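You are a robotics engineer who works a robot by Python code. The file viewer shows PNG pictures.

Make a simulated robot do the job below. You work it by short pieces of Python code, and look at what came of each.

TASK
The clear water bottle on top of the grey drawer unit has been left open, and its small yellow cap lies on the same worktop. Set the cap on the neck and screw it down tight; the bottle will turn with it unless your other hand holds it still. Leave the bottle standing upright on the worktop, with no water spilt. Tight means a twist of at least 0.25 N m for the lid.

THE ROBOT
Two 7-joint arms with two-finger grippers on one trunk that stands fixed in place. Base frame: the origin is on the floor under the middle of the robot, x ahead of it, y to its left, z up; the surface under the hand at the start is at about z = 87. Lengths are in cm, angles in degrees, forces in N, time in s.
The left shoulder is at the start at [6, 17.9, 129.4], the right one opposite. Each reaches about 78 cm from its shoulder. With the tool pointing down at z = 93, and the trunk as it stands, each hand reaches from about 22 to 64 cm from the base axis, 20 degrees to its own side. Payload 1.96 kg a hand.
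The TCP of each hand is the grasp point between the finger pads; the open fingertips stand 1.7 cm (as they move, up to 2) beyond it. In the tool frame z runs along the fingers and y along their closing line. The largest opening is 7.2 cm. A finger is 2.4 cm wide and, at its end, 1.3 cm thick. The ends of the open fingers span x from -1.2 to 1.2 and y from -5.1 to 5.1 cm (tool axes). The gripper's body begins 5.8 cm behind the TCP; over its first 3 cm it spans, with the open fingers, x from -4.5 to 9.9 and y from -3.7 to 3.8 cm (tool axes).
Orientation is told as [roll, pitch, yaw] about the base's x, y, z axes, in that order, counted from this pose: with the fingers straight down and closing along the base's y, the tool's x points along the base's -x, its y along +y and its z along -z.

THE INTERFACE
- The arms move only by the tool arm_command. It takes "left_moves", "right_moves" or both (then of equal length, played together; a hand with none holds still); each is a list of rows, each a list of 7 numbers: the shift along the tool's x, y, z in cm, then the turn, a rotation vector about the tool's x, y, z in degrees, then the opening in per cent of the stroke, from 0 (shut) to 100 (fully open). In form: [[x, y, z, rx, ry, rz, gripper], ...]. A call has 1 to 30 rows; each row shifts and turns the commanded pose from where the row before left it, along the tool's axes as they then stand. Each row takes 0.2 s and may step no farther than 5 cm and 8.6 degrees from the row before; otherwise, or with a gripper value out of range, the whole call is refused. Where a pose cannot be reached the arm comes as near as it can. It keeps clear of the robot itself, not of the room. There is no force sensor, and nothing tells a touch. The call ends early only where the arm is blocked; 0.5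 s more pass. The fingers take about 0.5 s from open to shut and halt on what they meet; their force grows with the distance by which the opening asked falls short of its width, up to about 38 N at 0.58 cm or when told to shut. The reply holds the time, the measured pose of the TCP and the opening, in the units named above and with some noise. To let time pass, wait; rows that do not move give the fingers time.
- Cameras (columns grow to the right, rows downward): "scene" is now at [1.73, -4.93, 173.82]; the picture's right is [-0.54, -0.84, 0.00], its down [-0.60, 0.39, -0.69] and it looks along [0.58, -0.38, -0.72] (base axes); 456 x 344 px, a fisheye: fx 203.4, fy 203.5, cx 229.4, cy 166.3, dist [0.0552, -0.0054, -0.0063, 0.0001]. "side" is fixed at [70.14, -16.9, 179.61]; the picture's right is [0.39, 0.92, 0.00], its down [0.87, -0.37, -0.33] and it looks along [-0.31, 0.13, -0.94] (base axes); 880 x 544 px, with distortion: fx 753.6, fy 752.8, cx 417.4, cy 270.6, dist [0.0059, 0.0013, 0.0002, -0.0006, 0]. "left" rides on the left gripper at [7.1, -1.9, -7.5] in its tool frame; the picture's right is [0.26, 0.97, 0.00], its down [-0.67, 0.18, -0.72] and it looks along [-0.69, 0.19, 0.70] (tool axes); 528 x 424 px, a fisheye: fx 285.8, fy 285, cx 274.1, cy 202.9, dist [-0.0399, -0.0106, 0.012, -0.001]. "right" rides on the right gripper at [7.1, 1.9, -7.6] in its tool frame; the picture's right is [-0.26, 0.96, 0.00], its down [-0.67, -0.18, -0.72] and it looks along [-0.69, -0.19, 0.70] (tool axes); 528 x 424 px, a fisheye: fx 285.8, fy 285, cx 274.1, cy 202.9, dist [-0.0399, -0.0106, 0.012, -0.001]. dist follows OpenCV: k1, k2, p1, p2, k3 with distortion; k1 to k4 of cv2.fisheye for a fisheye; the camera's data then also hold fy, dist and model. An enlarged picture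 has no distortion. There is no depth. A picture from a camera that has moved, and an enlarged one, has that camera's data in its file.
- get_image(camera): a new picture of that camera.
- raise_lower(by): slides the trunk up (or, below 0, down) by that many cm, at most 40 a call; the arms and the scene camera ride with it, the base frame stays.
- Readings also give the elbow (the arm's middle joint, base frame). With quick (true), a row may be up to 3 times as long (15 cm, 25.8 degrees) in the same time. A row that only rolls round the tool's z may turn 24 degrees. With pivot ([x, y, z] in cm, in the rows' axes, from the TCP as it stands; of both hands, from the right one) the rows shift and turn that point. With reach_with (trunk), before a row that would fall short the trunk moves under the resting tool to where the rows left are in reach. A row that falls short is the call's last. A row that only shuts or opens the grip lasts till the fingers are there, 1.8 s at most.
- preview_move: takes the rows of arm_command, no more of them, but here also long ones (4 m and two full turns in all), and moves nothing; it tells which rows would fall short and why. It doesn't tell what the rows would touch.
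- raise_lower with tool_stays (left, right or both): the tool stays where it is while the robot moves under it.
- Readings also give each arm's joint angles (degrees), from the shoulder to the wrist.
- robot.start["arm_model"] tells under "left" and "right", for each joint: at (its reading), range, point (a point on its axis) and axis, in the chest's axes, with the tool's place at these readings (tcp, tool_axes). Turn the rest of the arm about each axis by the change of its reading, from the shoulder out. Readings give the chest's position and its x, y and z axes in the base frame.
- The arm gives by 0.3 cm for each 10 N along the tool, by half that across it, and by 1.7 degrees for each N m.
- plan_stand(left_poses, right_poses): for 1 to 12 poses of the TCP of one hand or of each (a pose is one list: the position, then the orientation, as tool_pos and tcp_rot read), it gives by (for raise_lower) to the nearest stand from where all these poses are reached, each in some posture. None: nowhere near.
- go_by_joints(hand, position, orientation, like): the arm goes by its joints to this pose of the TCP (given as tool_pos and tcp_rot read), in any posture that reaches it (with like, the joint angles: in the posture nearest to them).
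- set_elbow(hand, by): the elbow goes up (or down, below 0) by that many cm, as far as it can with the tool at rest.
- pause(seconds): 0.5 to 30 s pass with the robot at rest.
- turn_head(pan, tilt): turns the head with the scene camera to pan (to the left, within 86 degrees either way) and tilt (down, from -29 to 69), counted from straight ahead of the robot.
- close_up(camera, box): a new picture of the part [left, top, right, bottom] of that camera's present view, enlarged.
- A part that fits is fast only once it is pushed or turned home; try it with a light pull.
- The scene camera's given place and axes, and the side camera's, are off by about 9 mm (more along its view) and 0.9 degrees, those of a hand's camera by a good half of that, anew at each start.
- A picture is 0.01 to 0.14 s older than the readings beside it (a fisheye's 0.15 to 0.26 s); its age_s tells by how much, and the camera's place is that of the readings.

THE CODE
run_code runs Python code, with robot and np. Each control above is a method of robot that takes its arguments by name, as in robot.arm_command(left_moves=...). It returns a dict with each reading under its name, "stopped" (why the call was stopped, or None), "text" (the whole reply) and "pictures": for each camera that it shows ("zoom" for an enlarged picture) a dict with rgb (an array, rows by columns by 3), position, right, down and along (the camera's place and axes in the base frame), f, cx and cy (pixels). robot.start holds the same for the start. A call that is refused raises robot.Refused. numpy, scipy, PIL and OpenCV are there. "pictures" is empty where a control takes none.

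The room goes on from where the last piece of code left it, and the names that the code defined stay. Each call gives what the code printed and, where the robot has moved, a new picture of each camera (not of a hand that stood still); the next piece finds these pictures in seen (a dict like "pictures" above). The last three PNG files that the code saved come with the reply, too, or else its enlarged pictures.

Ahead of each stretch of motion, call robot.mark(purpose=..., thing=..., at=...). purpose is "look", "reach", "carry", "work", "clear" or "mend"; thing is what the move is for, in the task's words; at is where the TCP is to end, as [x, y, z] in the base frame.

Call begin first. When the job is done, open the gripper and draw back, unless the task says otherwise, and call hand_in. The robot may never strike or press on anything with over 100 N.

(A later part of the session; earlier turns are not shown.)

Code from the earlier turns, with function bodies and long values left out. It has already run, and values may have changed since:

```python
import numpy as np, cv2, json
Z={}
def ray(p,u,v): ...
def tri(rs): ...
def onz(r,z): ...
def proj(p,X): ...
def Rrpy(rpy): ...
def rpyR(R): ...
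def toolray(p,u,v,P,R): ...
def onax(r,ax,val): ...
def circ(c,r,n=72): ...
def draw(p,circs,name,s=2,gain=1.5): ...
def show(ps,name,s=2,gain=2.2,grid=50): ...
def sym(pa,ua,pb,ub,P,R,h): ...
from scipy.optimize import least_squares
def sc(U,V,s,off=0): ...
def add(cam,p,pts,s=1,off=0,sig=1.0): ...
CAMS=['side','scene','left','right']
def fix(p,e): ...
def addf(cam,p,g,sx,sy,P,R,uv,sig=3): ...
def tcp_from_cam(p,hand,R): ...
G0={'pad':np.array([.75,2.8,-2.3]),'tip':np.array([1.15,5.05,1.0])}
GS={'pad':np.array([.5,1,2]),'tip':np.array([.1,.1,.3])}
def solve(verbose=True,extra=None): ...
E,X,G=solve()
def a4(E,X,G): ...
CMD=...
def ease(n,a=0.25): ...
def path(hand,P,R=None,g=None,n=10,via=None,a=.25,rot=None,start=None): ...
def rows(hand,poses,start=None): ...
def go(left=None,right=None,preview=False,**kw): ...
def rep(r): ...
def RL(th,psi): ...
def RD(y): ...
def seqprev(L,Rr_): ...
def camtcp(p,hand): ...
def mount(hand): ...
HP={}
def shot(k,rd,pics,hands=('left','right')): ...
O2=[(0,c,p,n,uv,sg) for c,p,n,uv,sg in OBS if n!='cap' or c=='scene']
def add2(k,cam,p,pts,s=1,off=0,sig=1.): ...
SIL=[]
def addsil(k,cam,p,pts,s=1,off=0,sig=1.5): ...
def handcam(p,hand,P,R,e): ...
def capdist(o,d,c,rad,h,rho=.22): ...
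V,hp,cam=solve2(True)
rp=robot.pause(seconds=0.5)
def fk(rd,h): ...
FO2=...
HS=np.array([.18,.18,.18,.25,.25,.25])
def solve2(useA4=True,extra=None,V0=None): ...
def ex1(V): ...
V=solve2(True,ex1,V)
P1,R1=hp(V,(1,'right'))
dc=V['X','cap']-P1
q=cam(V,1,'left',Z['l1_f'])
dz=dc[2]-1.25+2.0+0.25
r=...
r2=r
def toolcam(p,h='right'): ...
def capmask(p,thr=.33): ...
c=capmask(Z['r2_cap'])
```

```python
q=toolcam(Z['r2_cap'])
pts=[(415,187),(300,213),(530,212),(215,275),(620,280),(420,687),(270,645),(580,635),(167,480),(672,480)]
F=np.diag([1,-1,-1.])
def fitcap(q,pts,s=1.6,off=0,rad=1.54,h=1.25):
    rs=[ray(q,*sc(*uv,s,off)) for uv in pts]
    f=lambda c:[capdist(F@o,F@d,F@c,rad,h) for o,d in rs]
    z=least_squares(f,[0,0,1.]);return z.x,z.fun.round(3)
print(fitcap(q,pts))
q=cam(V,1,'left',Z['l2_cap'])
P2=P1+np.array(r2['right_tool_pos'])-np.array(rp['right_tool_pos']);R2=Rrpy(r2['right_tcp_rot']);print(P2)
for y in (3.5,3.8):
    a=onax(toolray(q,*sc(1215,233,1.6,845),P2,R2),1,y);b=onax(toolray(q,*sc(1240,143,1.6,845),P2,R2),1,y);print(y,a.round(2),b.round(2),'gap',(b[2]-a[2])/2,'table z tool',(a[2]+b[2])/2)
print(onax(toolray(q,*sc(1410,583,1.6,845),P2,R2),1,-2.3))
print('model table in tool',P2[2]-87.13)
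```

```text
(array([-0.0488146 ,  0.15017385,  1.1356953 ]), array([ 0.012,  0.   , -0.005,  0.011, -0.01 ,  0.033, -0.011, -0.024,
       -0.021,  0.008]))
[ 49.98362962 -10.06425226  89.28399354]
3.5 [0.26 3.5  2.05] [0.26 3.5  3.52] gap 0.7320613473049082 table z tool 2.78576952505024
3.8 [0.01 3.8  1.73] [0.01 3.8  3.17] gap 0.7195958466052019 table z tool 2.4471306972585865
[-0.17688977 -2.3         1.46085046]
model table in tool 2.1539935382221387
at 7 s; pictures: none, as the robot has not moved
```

```python
P,R,g=CMD['right'];tgt=P+R@np.array([-0.03,0.15,0.28])
ps=path('right',tgt,g=58,n=2,a=0)+[[tgt,R,58],[tgt,R,45],[tgt,R,0]]
r=go(right=ps);r3=r
Z['r3_cap']=robot.close_up(camera='right', box=[184,104,364,284])['pictures']['zoom']
Z['l3_cap']=robot.close_up(camera='left', box=[150,15,235,100])['pictures']['zoom']
show([Z['r3_cap'],Z['l3_cap']],'o1.png',s=1.6,gain=1.6)
```

```text
t 8.2 stopped None chest [0.31, -0.09, 129.45]
left [ 41.73   4.29 104.12] [-0.1, -34.9, -30.0] w 7.19 | err [-0.27  0.29  0.12] [-0.02  0.13 -0.06] | j [-12.4, 34.2, 4.8, 134.8, -14.1, -23.6, 0.2]
right [ 49.87 -10.08  88.98] [0.0, 0.4, 80.0] w 3.11 | err [-0.18 -0.11  0.1 ] [-0.34  0.06  0.05] | j [-1.3, 73.5, 11.9, 79.9, -24.8, 29.1, -53.4]
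at 8 s; pictures: scene, right, side, o1.png
```

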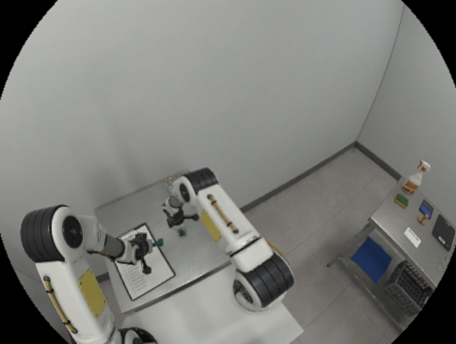

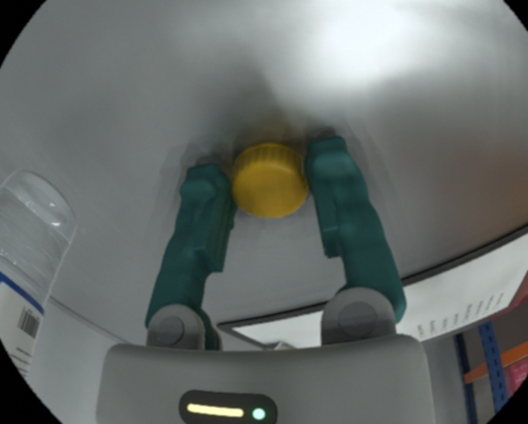

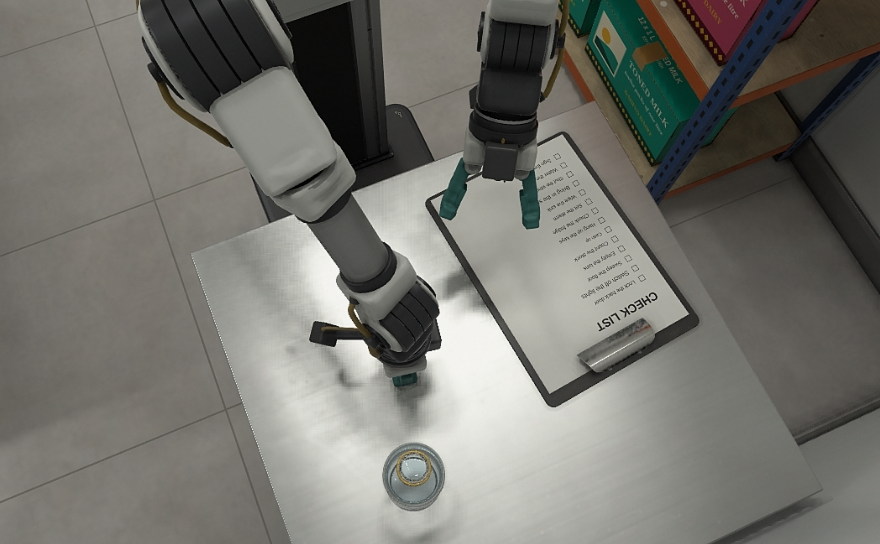

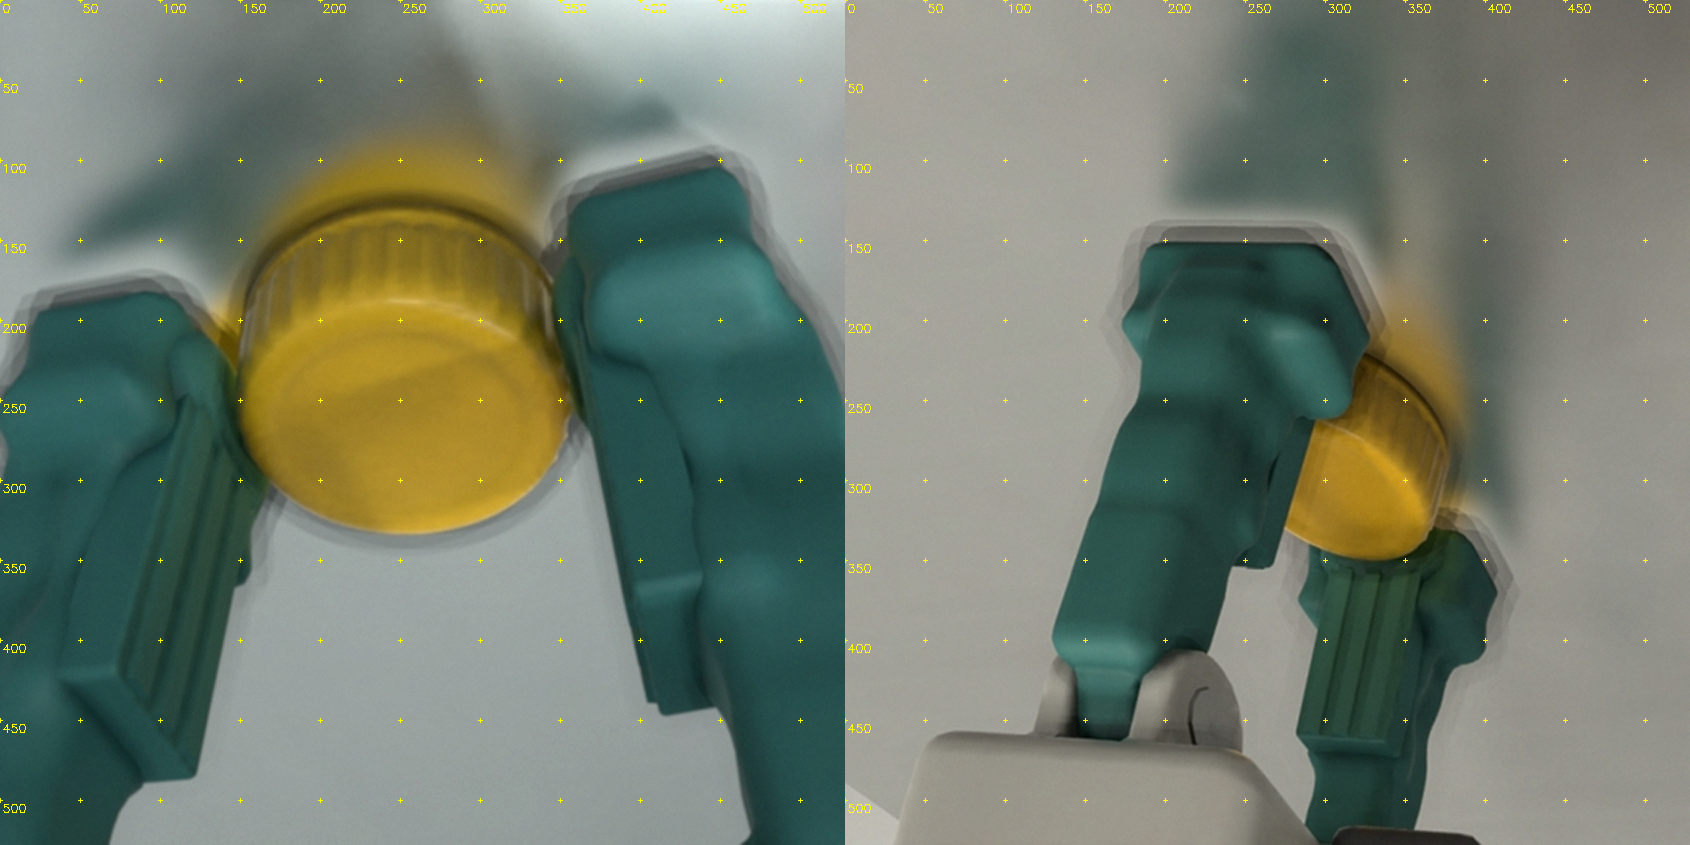

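```python
BOT=np.array([63.99,-14.35]);dirL=np.array([np.cos(np.radians(-30)),np.sin(np.radians(-30)),0]);offL=np.array([.23,-.18,-.2])
pre=np.r_[BOT,97.1]-5.3*dirL+offL
P=CMD['right'][0]
pr=path('right',[50.5,-20.5,112.5],rot=90,n=16,via=[P+[0,0,10],[50.5,-18,108]])
pl=[list(CMD['left'])]*6+path('left',pre,RL(13,-30),n=16,via=[[50,-5.5,99]],a=.3)
def spheres(P,R,h):
    s=1 if h=='right' else -1
    L=[((0,4.3,.7),1.5),((0,-4.3,.7),1.5),((0,3.5,-2.5),1.5),((0,-3.5,-2.5),1.5),((0,0,-8.5),5),((0,0,-14),4.5),((0,0,-18.8),5.5),((8.1,2.2*s,-8.5),2.3)]
    return [(P+R@np.array(c),r) for c,r in L]
def clear(pl,pr):
    n=max(len(pl),len(pr));pl=pl+[pl[-1]]*(n-len(pl));pr=pr+[pr[-1]]*(n-len(pr))
    return [round(min(np.linalg.norm(a-b)-ra-rb for a,ra in spheres(l[0],l[1],'left') for b,rb in spheres(r_[0],r_[1],'right')),1) for l,r_ in zip(pl,pr)]
cl=clear(pl,pr);print(np.array(cl))
pv=go(pl,pr,preview=True)
if min(cl)>3 and 'every row' in pv['text']:
    robot.mark(purpose='reach',thing='water bottle',at=[63.4,-14.0,97.1])
    r=go(pl,pr);r4=r
```

```text
[ 7.8  8.1  8.1  8.   8.4  9.1 10.  10.9 11.8 11.7 10.7 10.3 10.5 10.9
 10.7 10.   9.4  9.   9.   9.   9.1  9.1]
left_moves 22 max step 2.22 3.75
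right_moves 22 max step 2.19 7.5
every row is in reach
t 13.6 stopped None chest [0.32, -0.1, 129.45]
left [ 59.56 -11.64  97.21] [0.1, -77.1, -30.1] w 7.19 | err [-0.07  0.24  0.31] [-0.03 -0.1  -0.  ] | j [-23.9, 83.8, 5.9, 73.7, -4.8, -54.4, -4.2]
right [ 50.21 -20.64 112.52] [0.0, 0.3, 169.9] w 3.11 | err [-0.29 -0.14  0.02] [-0.04 -0.25 -0.05] | j [36.4, 42.9, 43.2, 96.9, -35.2, 54.1, -149.5]
at 14 s; pictures: scene, right, left, side
```

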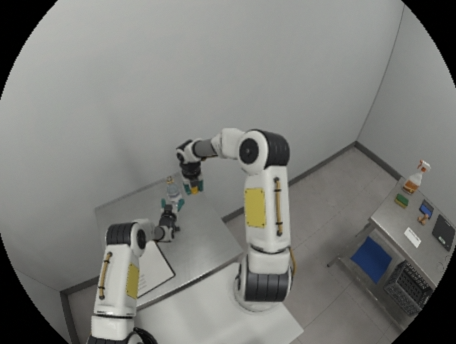

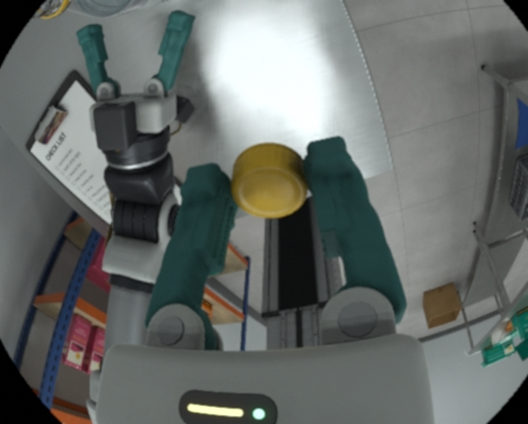

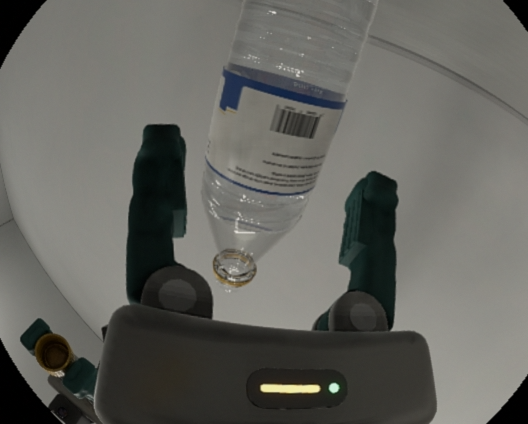

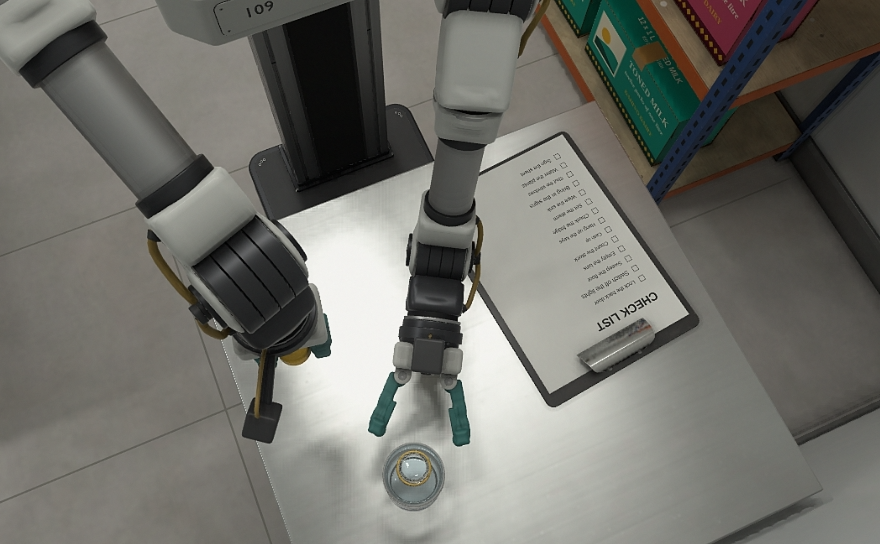

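```python
S4=dict(seen)
Z['s4']=robot.close_up(camera='side', box=[340,360,500,520])['pictures']['zoom']
Z['l4']=robot.close_up(camera='left', box=[120,0,420,300])['pictures']['zoom']
Z['l4c']=robot.close_up(camera='left', box=[15,305,110,400])['pictures']['zoom']
show([Z['s4']],'o1.png',s=1.8,gain=1.2)
show([Z['l4']],'o2.png',s=2,gain=1.6)
show([Z['l4c']],'o3.png',s=1.6,gain=2)
```

```text
at 14 s; pictures: o1.png, o2.png, o3.png
```

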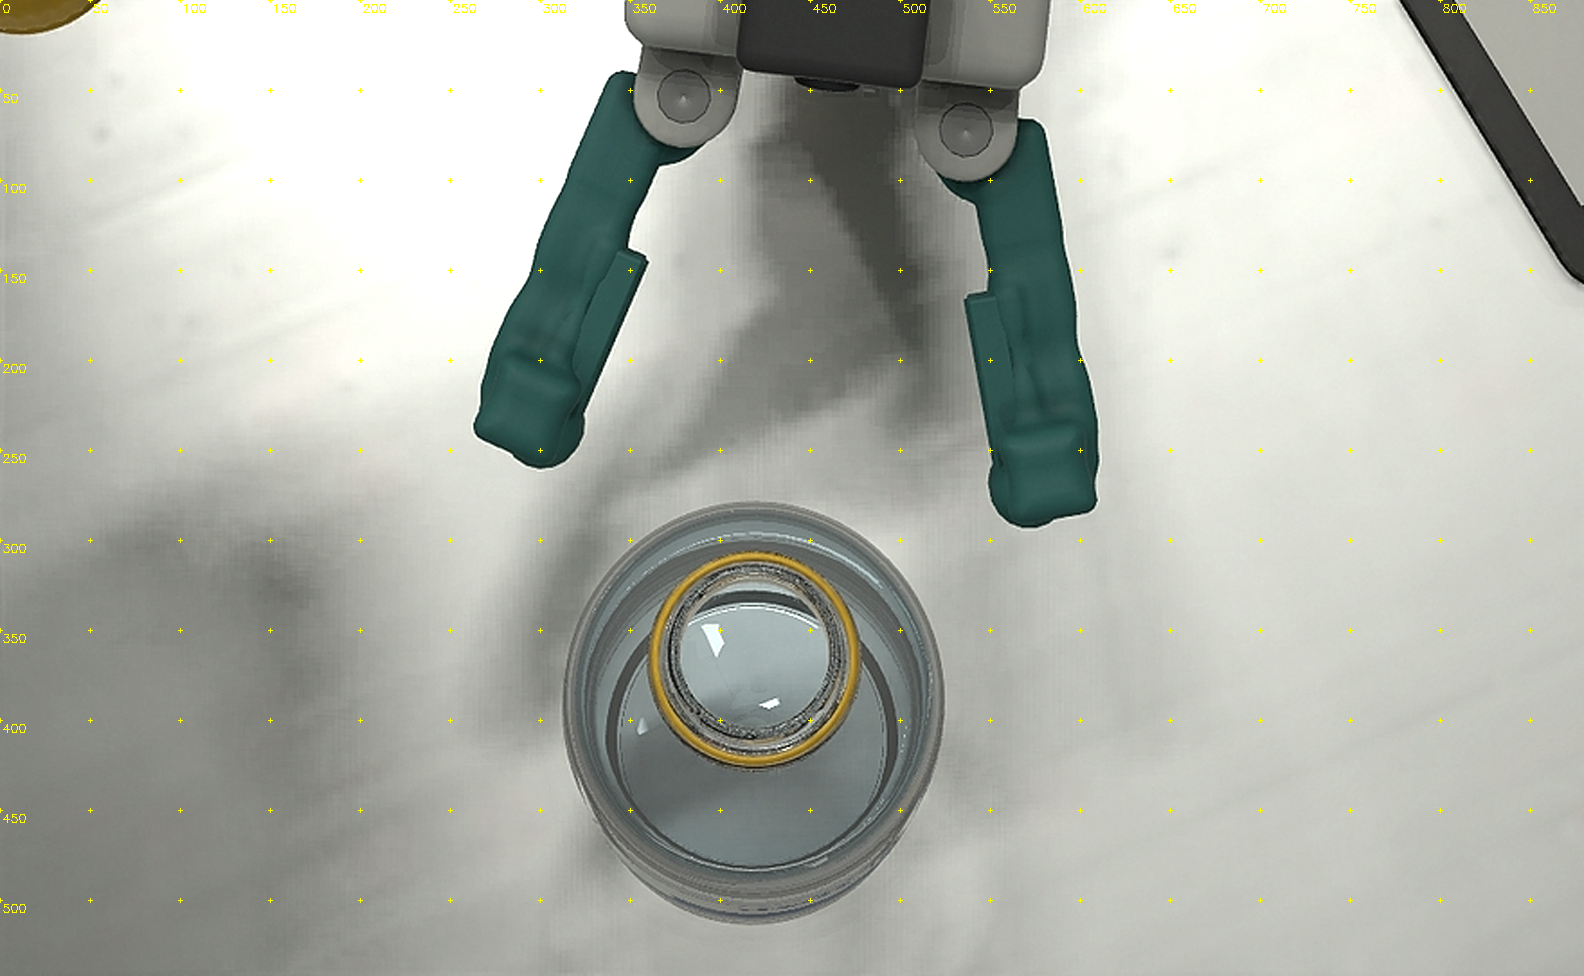

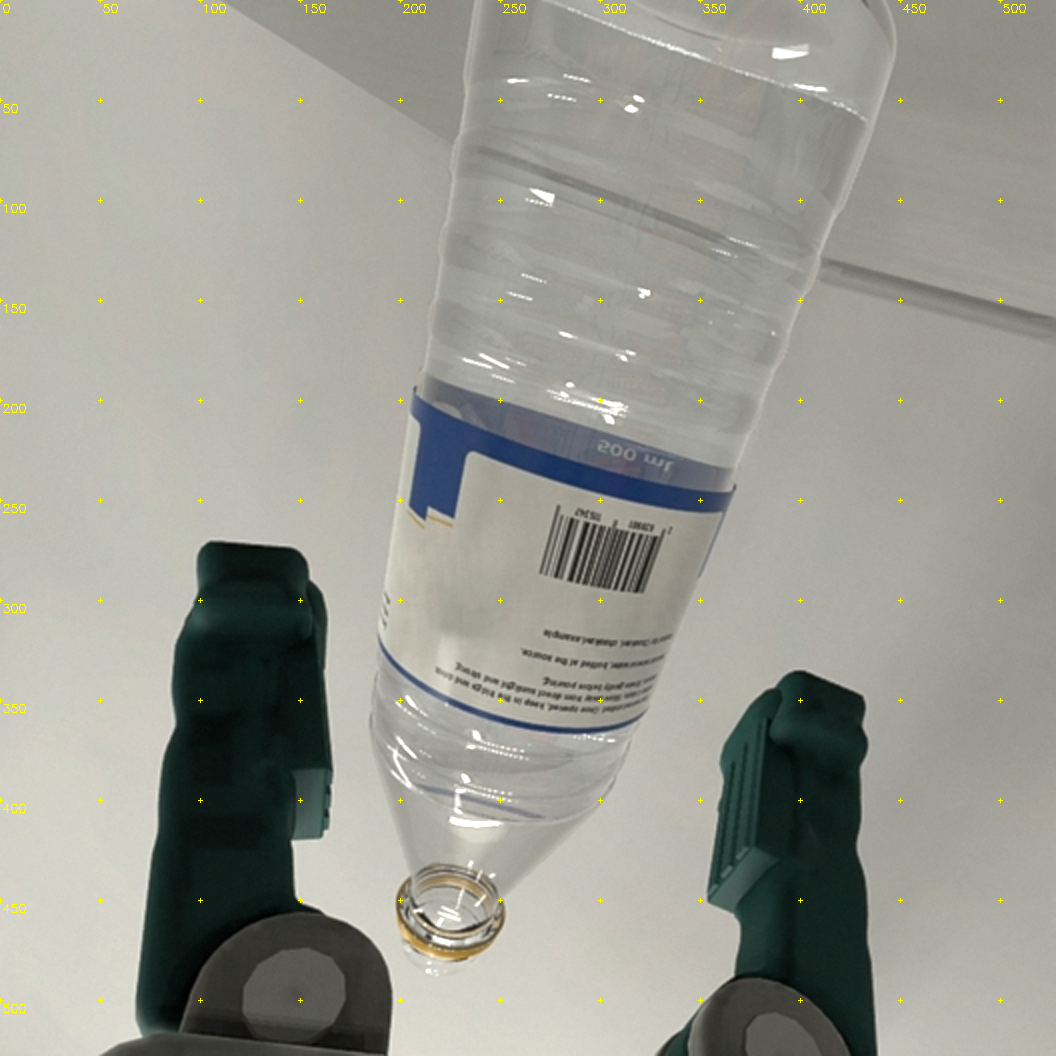

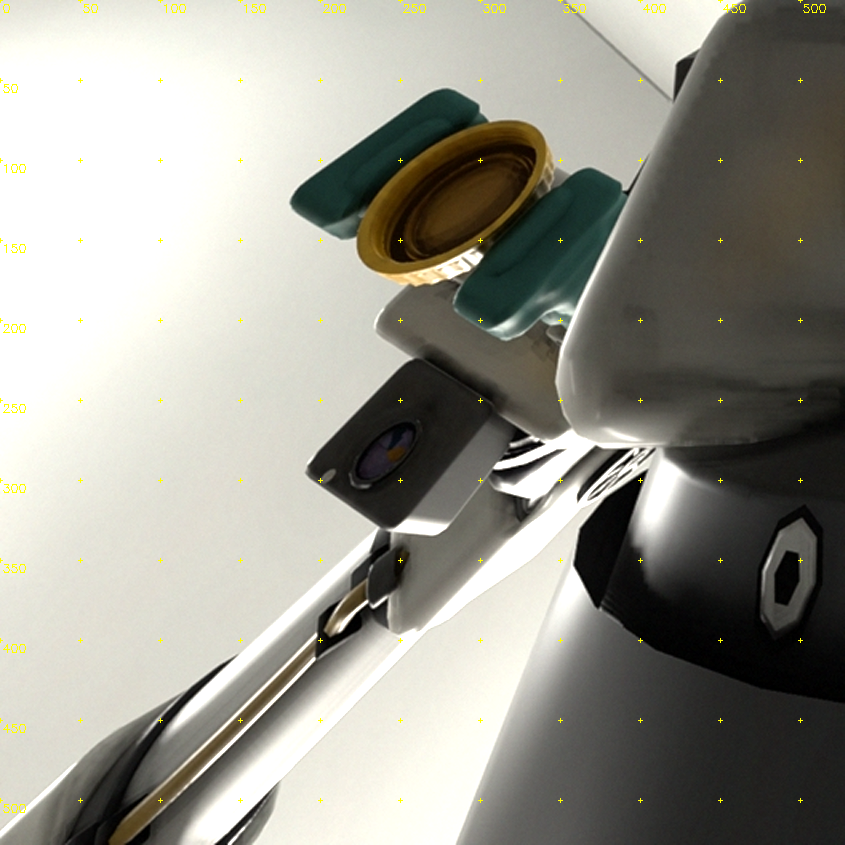

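```python
shot(4,r4,S4);P4,R4=HP[4,'left'];print(P4,rpyR(R4))
q=fix(Z['s4'],V['E','side'])
T={}
for n,uv,x in [('pivA',(684,98),-1.0),('pivB',(966,131),-1.0),('padA',(648,262),-.6),('padB',(965,301),-.6),('padtopA',(582,411),-.6),('padtopB',(992,462),-.6),('barA',(584,428),0),('barB',(990,483),0),('tipA',(541,467),0),('tipB',(1030,527),0),('outA',(474,427),-1),('outB',(1097,503),-1)]:
    T[n]=onax(toolray(q,*sc(*uv,1.8),P4,R4),0,x);print(n,T[n].round(2))
mo=onz(ray(q,*sc(755,652,1.8)),108.23);print('mouth',mo)
def axis_in_tool(xy,P,R):
    o=R.T@(np.r_[xy,0]-P);d=R.T@np.array([0,0,1.]);return onax((o,d),0,0)
print('axis in tool (side)',axis_in_tool(mo[:2],P4,R4))
q=cam({**V,('H',(4,'left')):np.zeros(6)},4,'left',Z['l4'])
def fitcyl(q,pts,rad,s=2,x0=BOT):
    rs=[ray(q,*sc(*uv,s)) for uv in pts]
    f=lambda c:[abs((c[0]-o[0])*d[1]-(c[1]-o[1])*d[0])/np.hypot(d[0],d[1])-rad for o,d in rs]
    z=least_squares(f,x0);return z.x,z.fun.round(3)
for rad in (3.15,3.2,3.25):
    c,f=fitcyl(q,[(413,388),(378,635),(736,486),(648,710)],rad);print(rad,c,f,axis_in_tool(c,P4,R4))
for uv in [(413,388),(378,635),(736,486),(648,710)]:
    o,d=ray(q,*sc(*uv,2));t=((c-o[:2])@d[:2])/(d[:2]@d[:2]);print((o+t*d).round(2))
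```

```text
[ 59.5724657  -11.60869282  97.1832677 ] [ -0.28440585 -77.11986221 -29.67201011]
pivA [-1.   -2.61 -5.17]
pivB [-1.    2.39 -5.18]
padA [-0.6  -2.91 -2.24]
padB [-0.6   2.71 -2.23]
padtopA [-0.6  -3.75  0.46]
padtopB [-0.6   3.49  0.48]
barA [ 0.   -3.71  0.81]
barB [0.   3.52 0.9 ]
tipA [ 0.   -4.38  1.57]
tipB [0.   4.31 1.57]
outA [-1.   -5.58  0.92]
outB [-1.    5.37  0.92]
mouth [ 64.03632232 -14.35754888 108.23      ]
axis in tool (side) [ 0.         -0.15196574  5.37535624]
3.15 [ 63.83510561 -14.11403343] [ 0.007 -0.007 -0.007  0.007] [ 0.         -0.04149622  5.07179976]
3.2 [ 64.04507423 -14.20181555] [ 0.007 -0.007 -0.007  0.007] [ 0.         -0.01267623  5.30338134]
3.25 [ 64.25504286 -14.28959767] [ 0.007 -0.007 -0.007  0.007] [0.         0.01614375 5.53496292]
[ 62.37 -16.94  93.4 ]
[ 62.38 -16.93  98.46]
[ 64.82 -11.1   93.39]
[ 64.82 -11.08  98.47]
at 14 s; pictures: none, as the robot has not moved
```

```python
P,R,g=CMD['left'];tgt=P+4.53*dirL+R@np.array([0,-0.03,0])
ps=path('left',tgt,n=7,a=.4)+[[tgt,R,100],[tgt,R,83],[tgt,R,83]]
r=go(left=ps);r5=r
Z['s5']=robot.close_up(camera='side', box=[340,380,500,540])['pictures']['zoom']
show([Z['s5']],'o1.png',s=1.8,gain=1.2)
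```

```text
t 16.3 stopped None chest [0.3, -0.09, 129.45]
left [ 63.49 -14.06  97.19] [0.0, -77.2, -30.0] w 6.19 | err [-0.05  0.11  0.29] [-0.1  -0.17  0.  ] | j [-25.2, 90.7, 6.2, 55.9, -4.9, -43.5, -3.6]
right [ 50.19 -20.49 112.47] [0.0, 0.3, 169.9] w 3.11 | err [-0.31  0.01 -0.03] [-0.04 -0.25 -0.05] | j [36.4, 42.9, 43.2, 97.0, -35.2, 54.0, -149.5]
at 16 s; pictures: scene, left, side, o1.png
```

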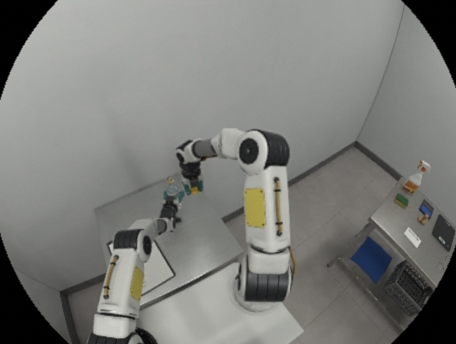

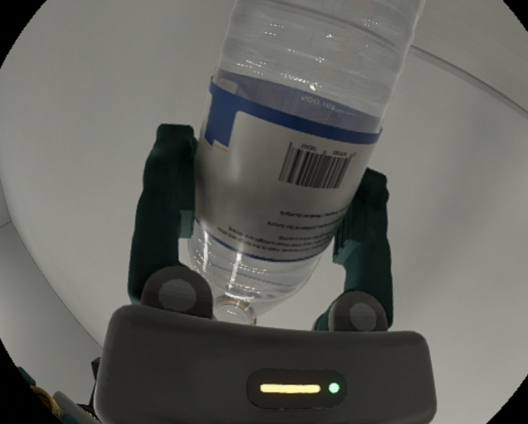

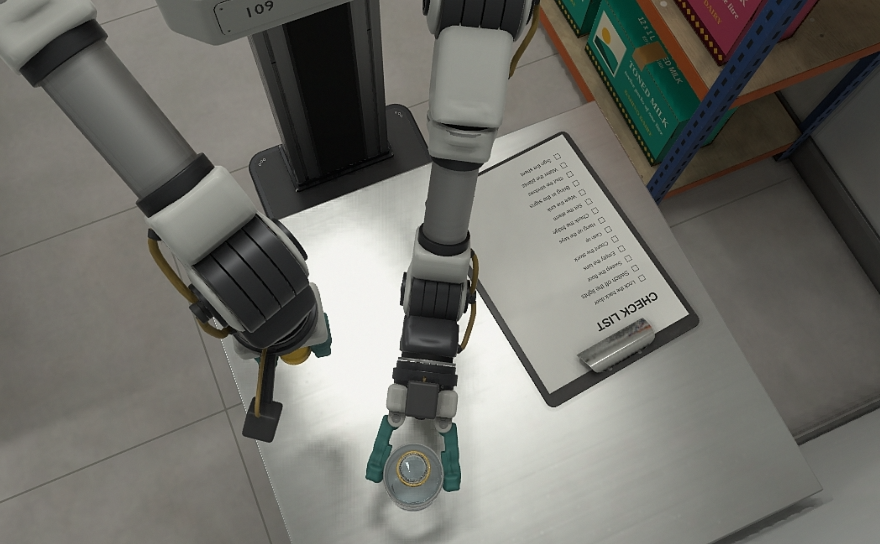

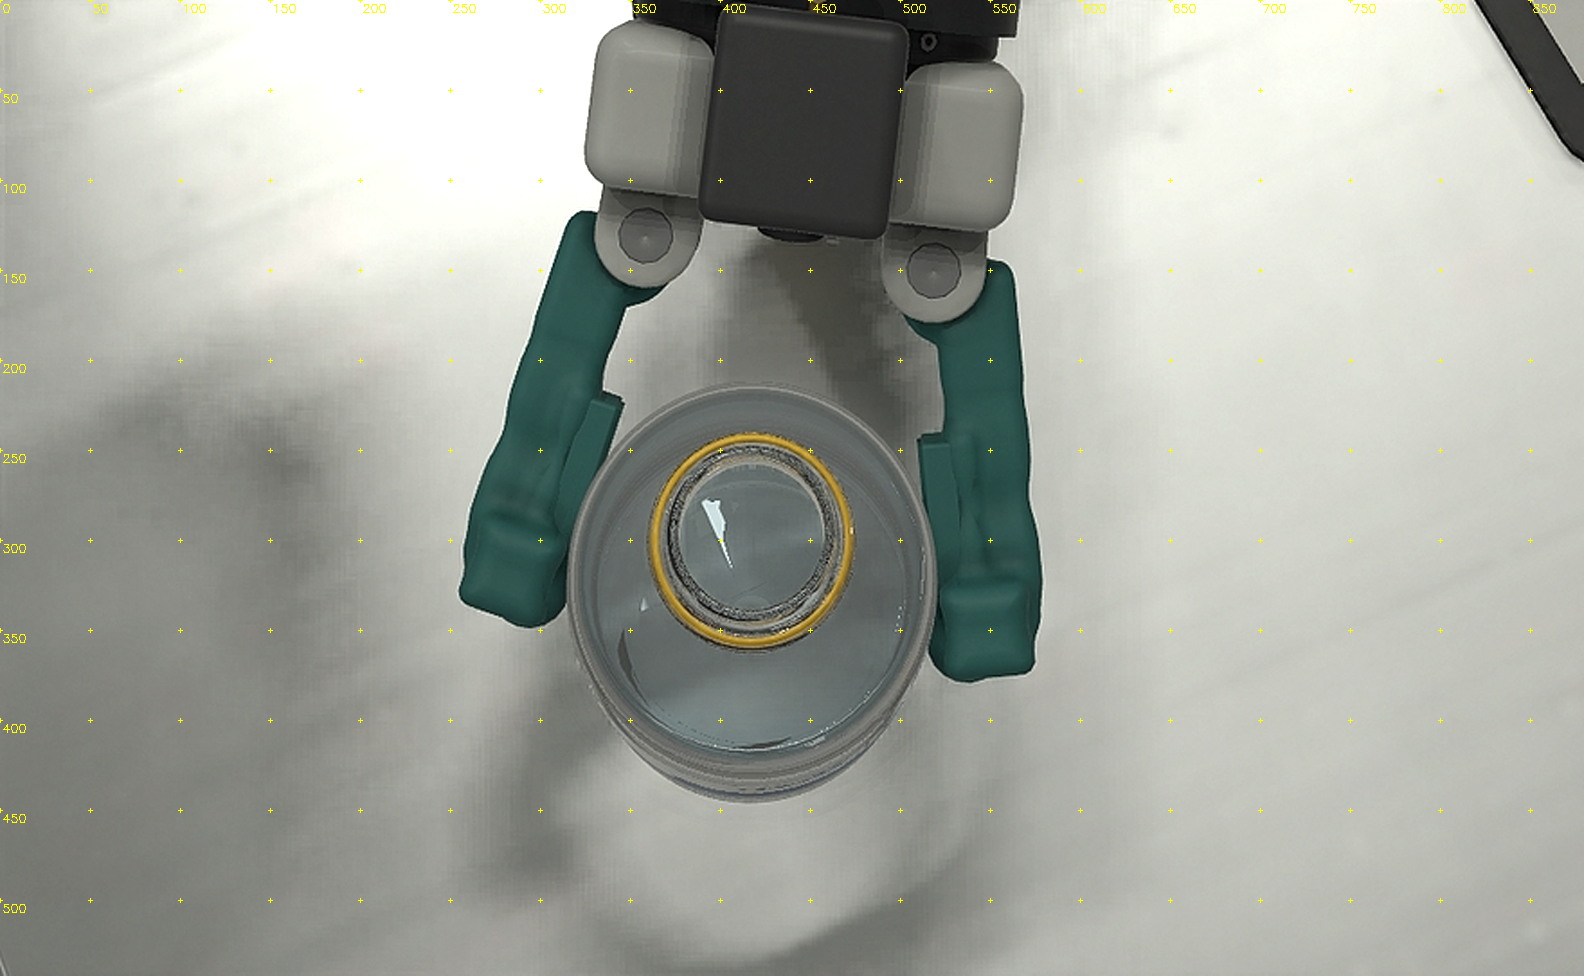

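```python
Z['l5']=robot.close_up(camera='left', box=[140,0,450,330])['pictures']['zoom']
P,R,g=CMD['left'];W=np.array([50.8,-9.0]);d=np.r_[W-BOT,0]
tgt=P+d+[0,0,-0.1]
ps=path('left',tgt,n=18,via=[P+[0,0,2.2],P+d*.5+[0,0,0.8],tgt+[0,0,2.3]],a=.4)
print(np.array([p[0]-P for p in ps]).round(2)[::2],np.array(clear(ps,[CMD['right']])))
robot.mark(purpose='carry',thing='water bottle',at=[round(float(x),1) for x in tgt])
r=go(left=ps);r6=r
Z['s6']=robot.close_up(camera='side', box=[320,290,480,450])['pictures']['zoom']
Z['l6']=robot.close_up(camera='left', box=[140,0,450,330])['pictures']['zoom']
show([Z['s6']],'o1.png',s=1.8,gain=1.2)
show([Z['l5'],Z['l6']],'o2.png',s=1.5,gain=1.5)
```

```text
[[-1.000e-02  0.000e+00  1.000e-01]
 [-4.100e-01  1.700e-01  7.200e-01]
 [-1.800e+00  7.300e-01  1.160e+00]
 [-3.990e+00  1.620e+00  1.350e+00]
 [-6.610e+00  2.680e+00  1.390e+00]
 [-9.240e+00  3.750e+00  1.330e+00]
 [-1.142e+01  4.630e+00  1.120e+00]
 [-1.280e+01  5.190e+00  6.400e-01]
 [-1.319e+01  5.350e+00 -0.000e+00]] [ 8.7  8.5  8.1  7.8  7.6  7.5  7.6  7.8  8.2  8.7  9.4 10.1 10.8 11.4
 11.9 12.3 12.6 12.7]
t 20.1 stopped None chest [0.31, -0.08, 129.46]
left [50.35 -8.74 97.15] [0.4, -77.1, -30.2] w 6.19 | err [0.   0.08 0.35] [ 0.03 -0.13  0.19] | j [-24.4, 76.9, 6.8, 98.8, -2.4, -72.6, -6.8]
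right [ 50.19 -20.49 112.48] [0.0, 0.3, 169.9] w 3.11 | err [-0.31  0.01 -0.02] [-0.04 -0.25 -0.05] | j [36.4, 42.9, 43.2, 97.0, -35.2, 54.0, -149.5]
at 20 s; pictures: scene, left, side, o1.png, o2.png
```

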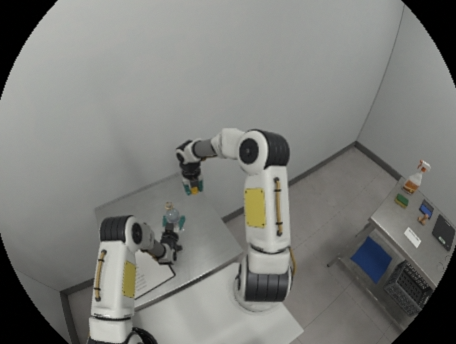

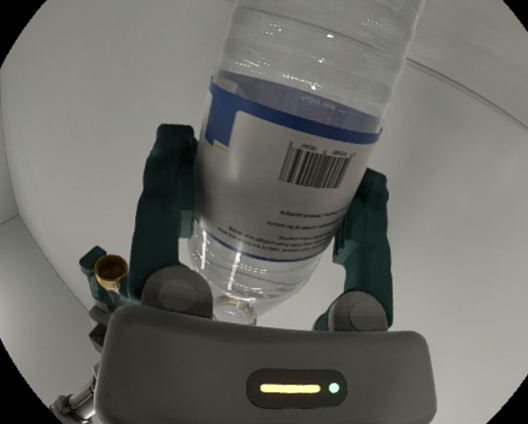

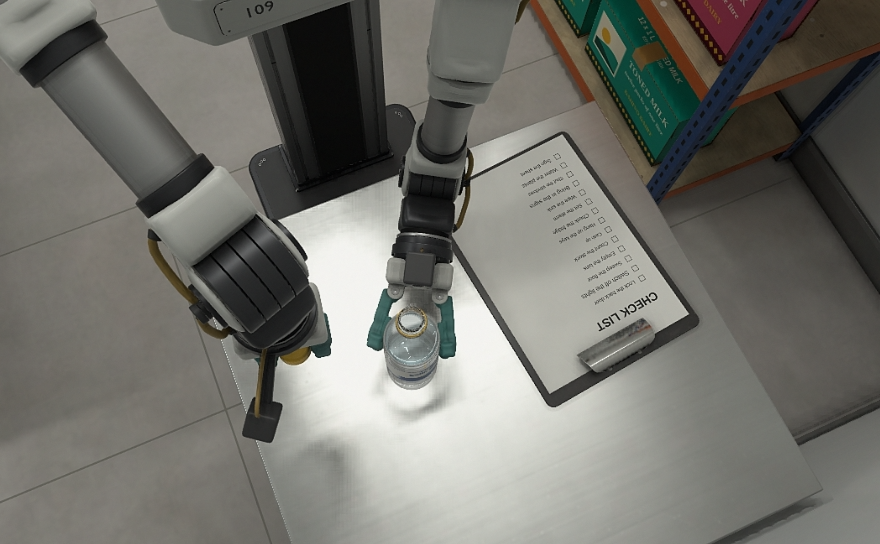

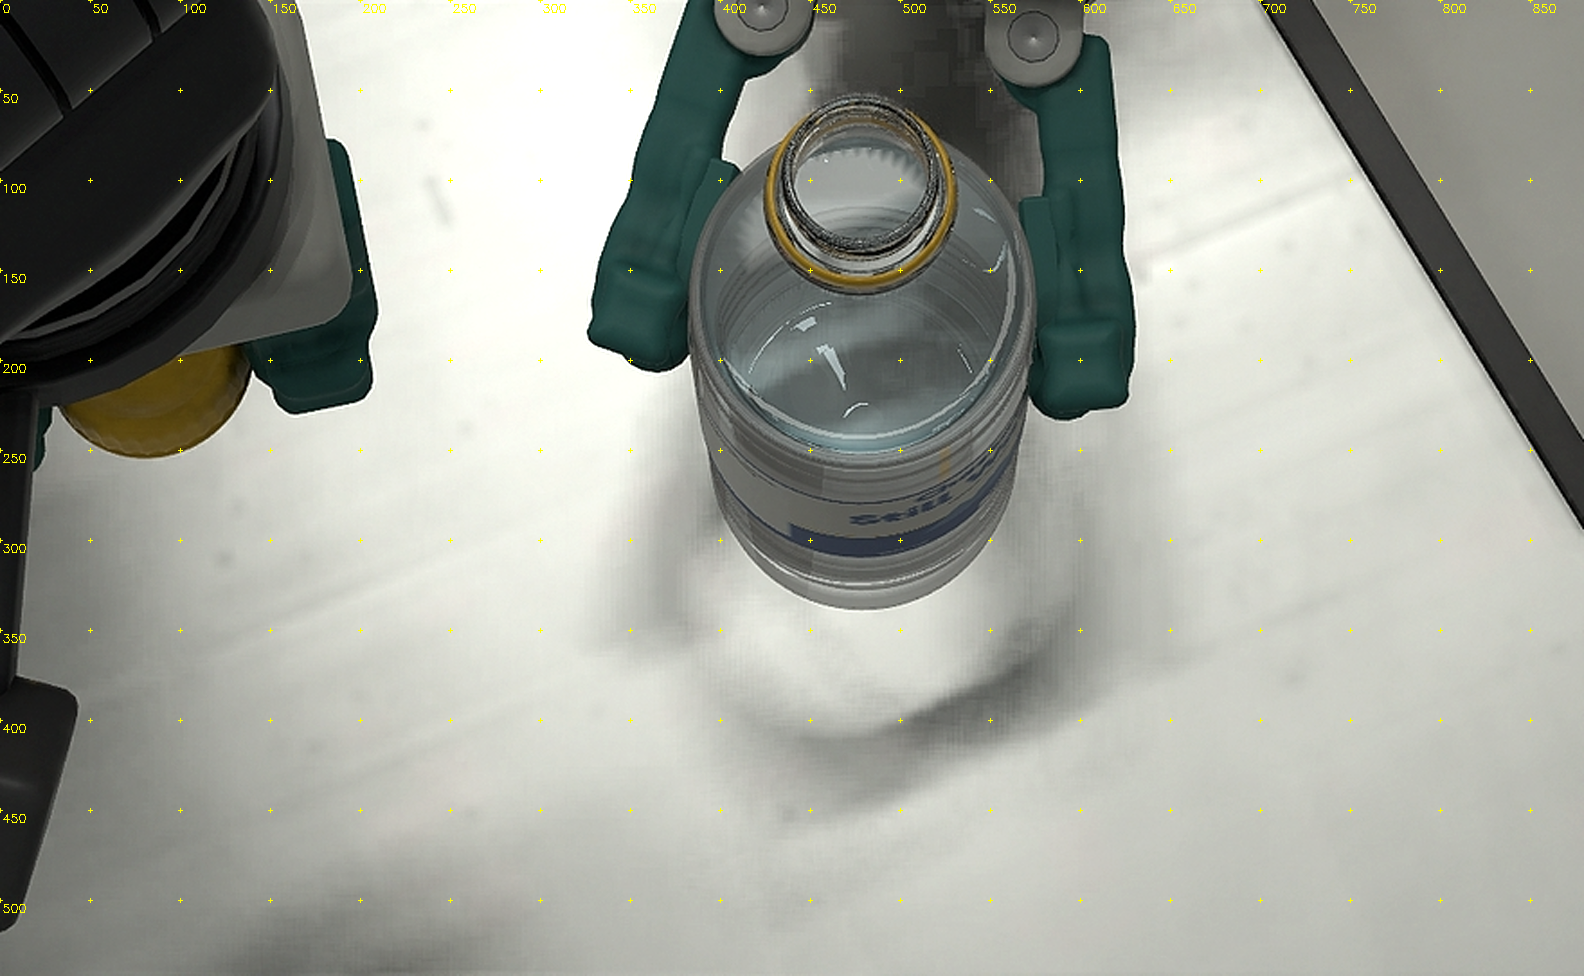

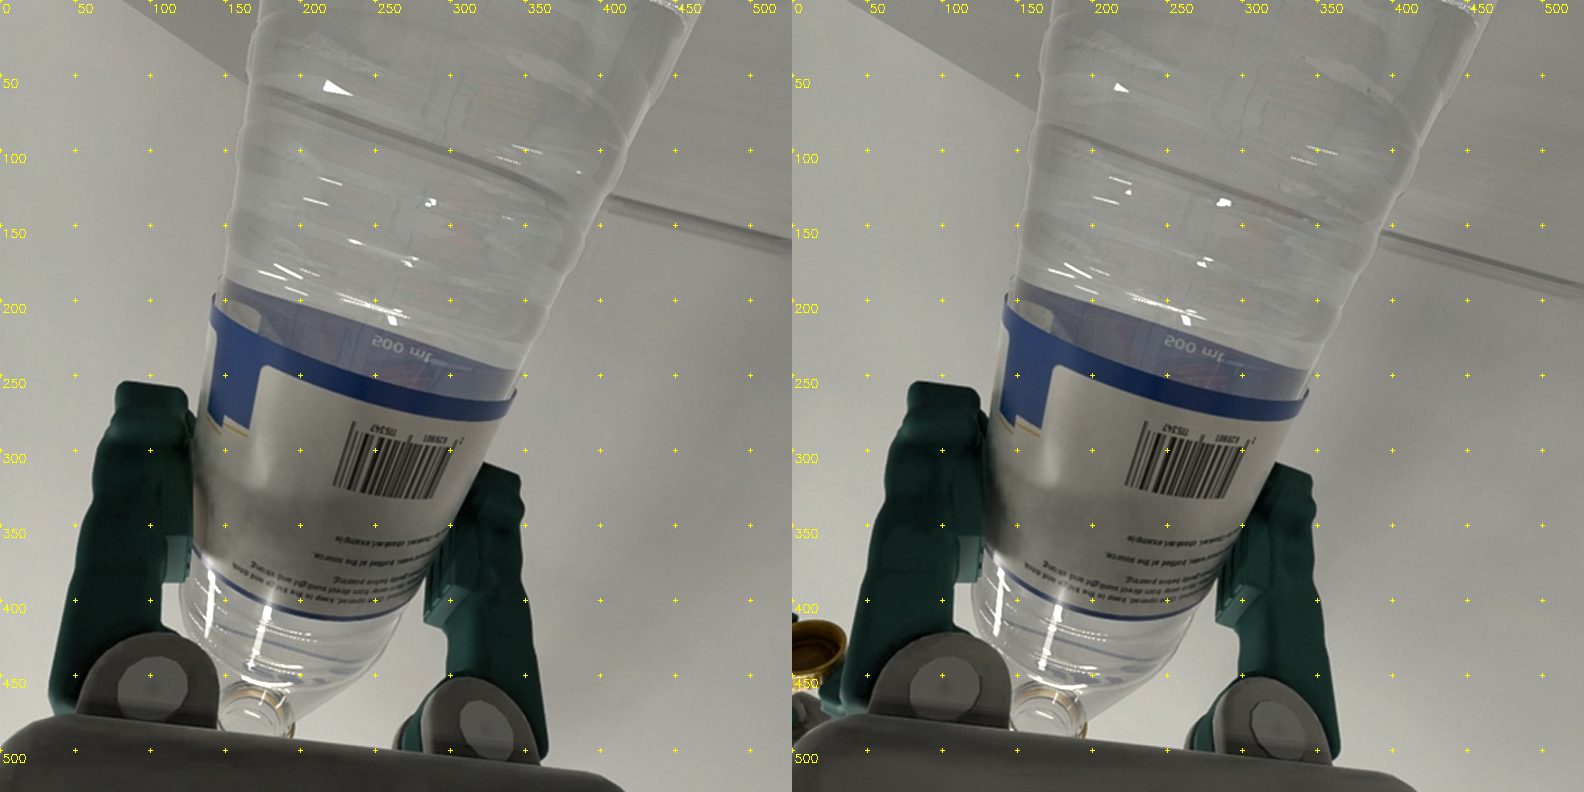

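```python
Z['c6']=robot.close_up(camera='scene', box=[152,190,196,234])['pictures']['zoom']
Z['r6']=robot.close_up(camera='right', box=[214,120,334,240])['pictures']['zoom']
Z['r6n']=robot.get_image(camera='right')['pictures']['right']
Z['l6c']=robot.close_up(camera='left', box=[72,235,152,315])['pictures']['zoom']
show([Z['c6']],'o1.png',s=2,gain=1.5)
show([Z['r6'],Z['l6c']],'o2.png',s=1.6,gain=1.5)
show([Z['r6n']],'o3.png',s=2,gain=1.3)
```

```text
at 20 s; pictures: o1.png, o2.png, o3.png
```

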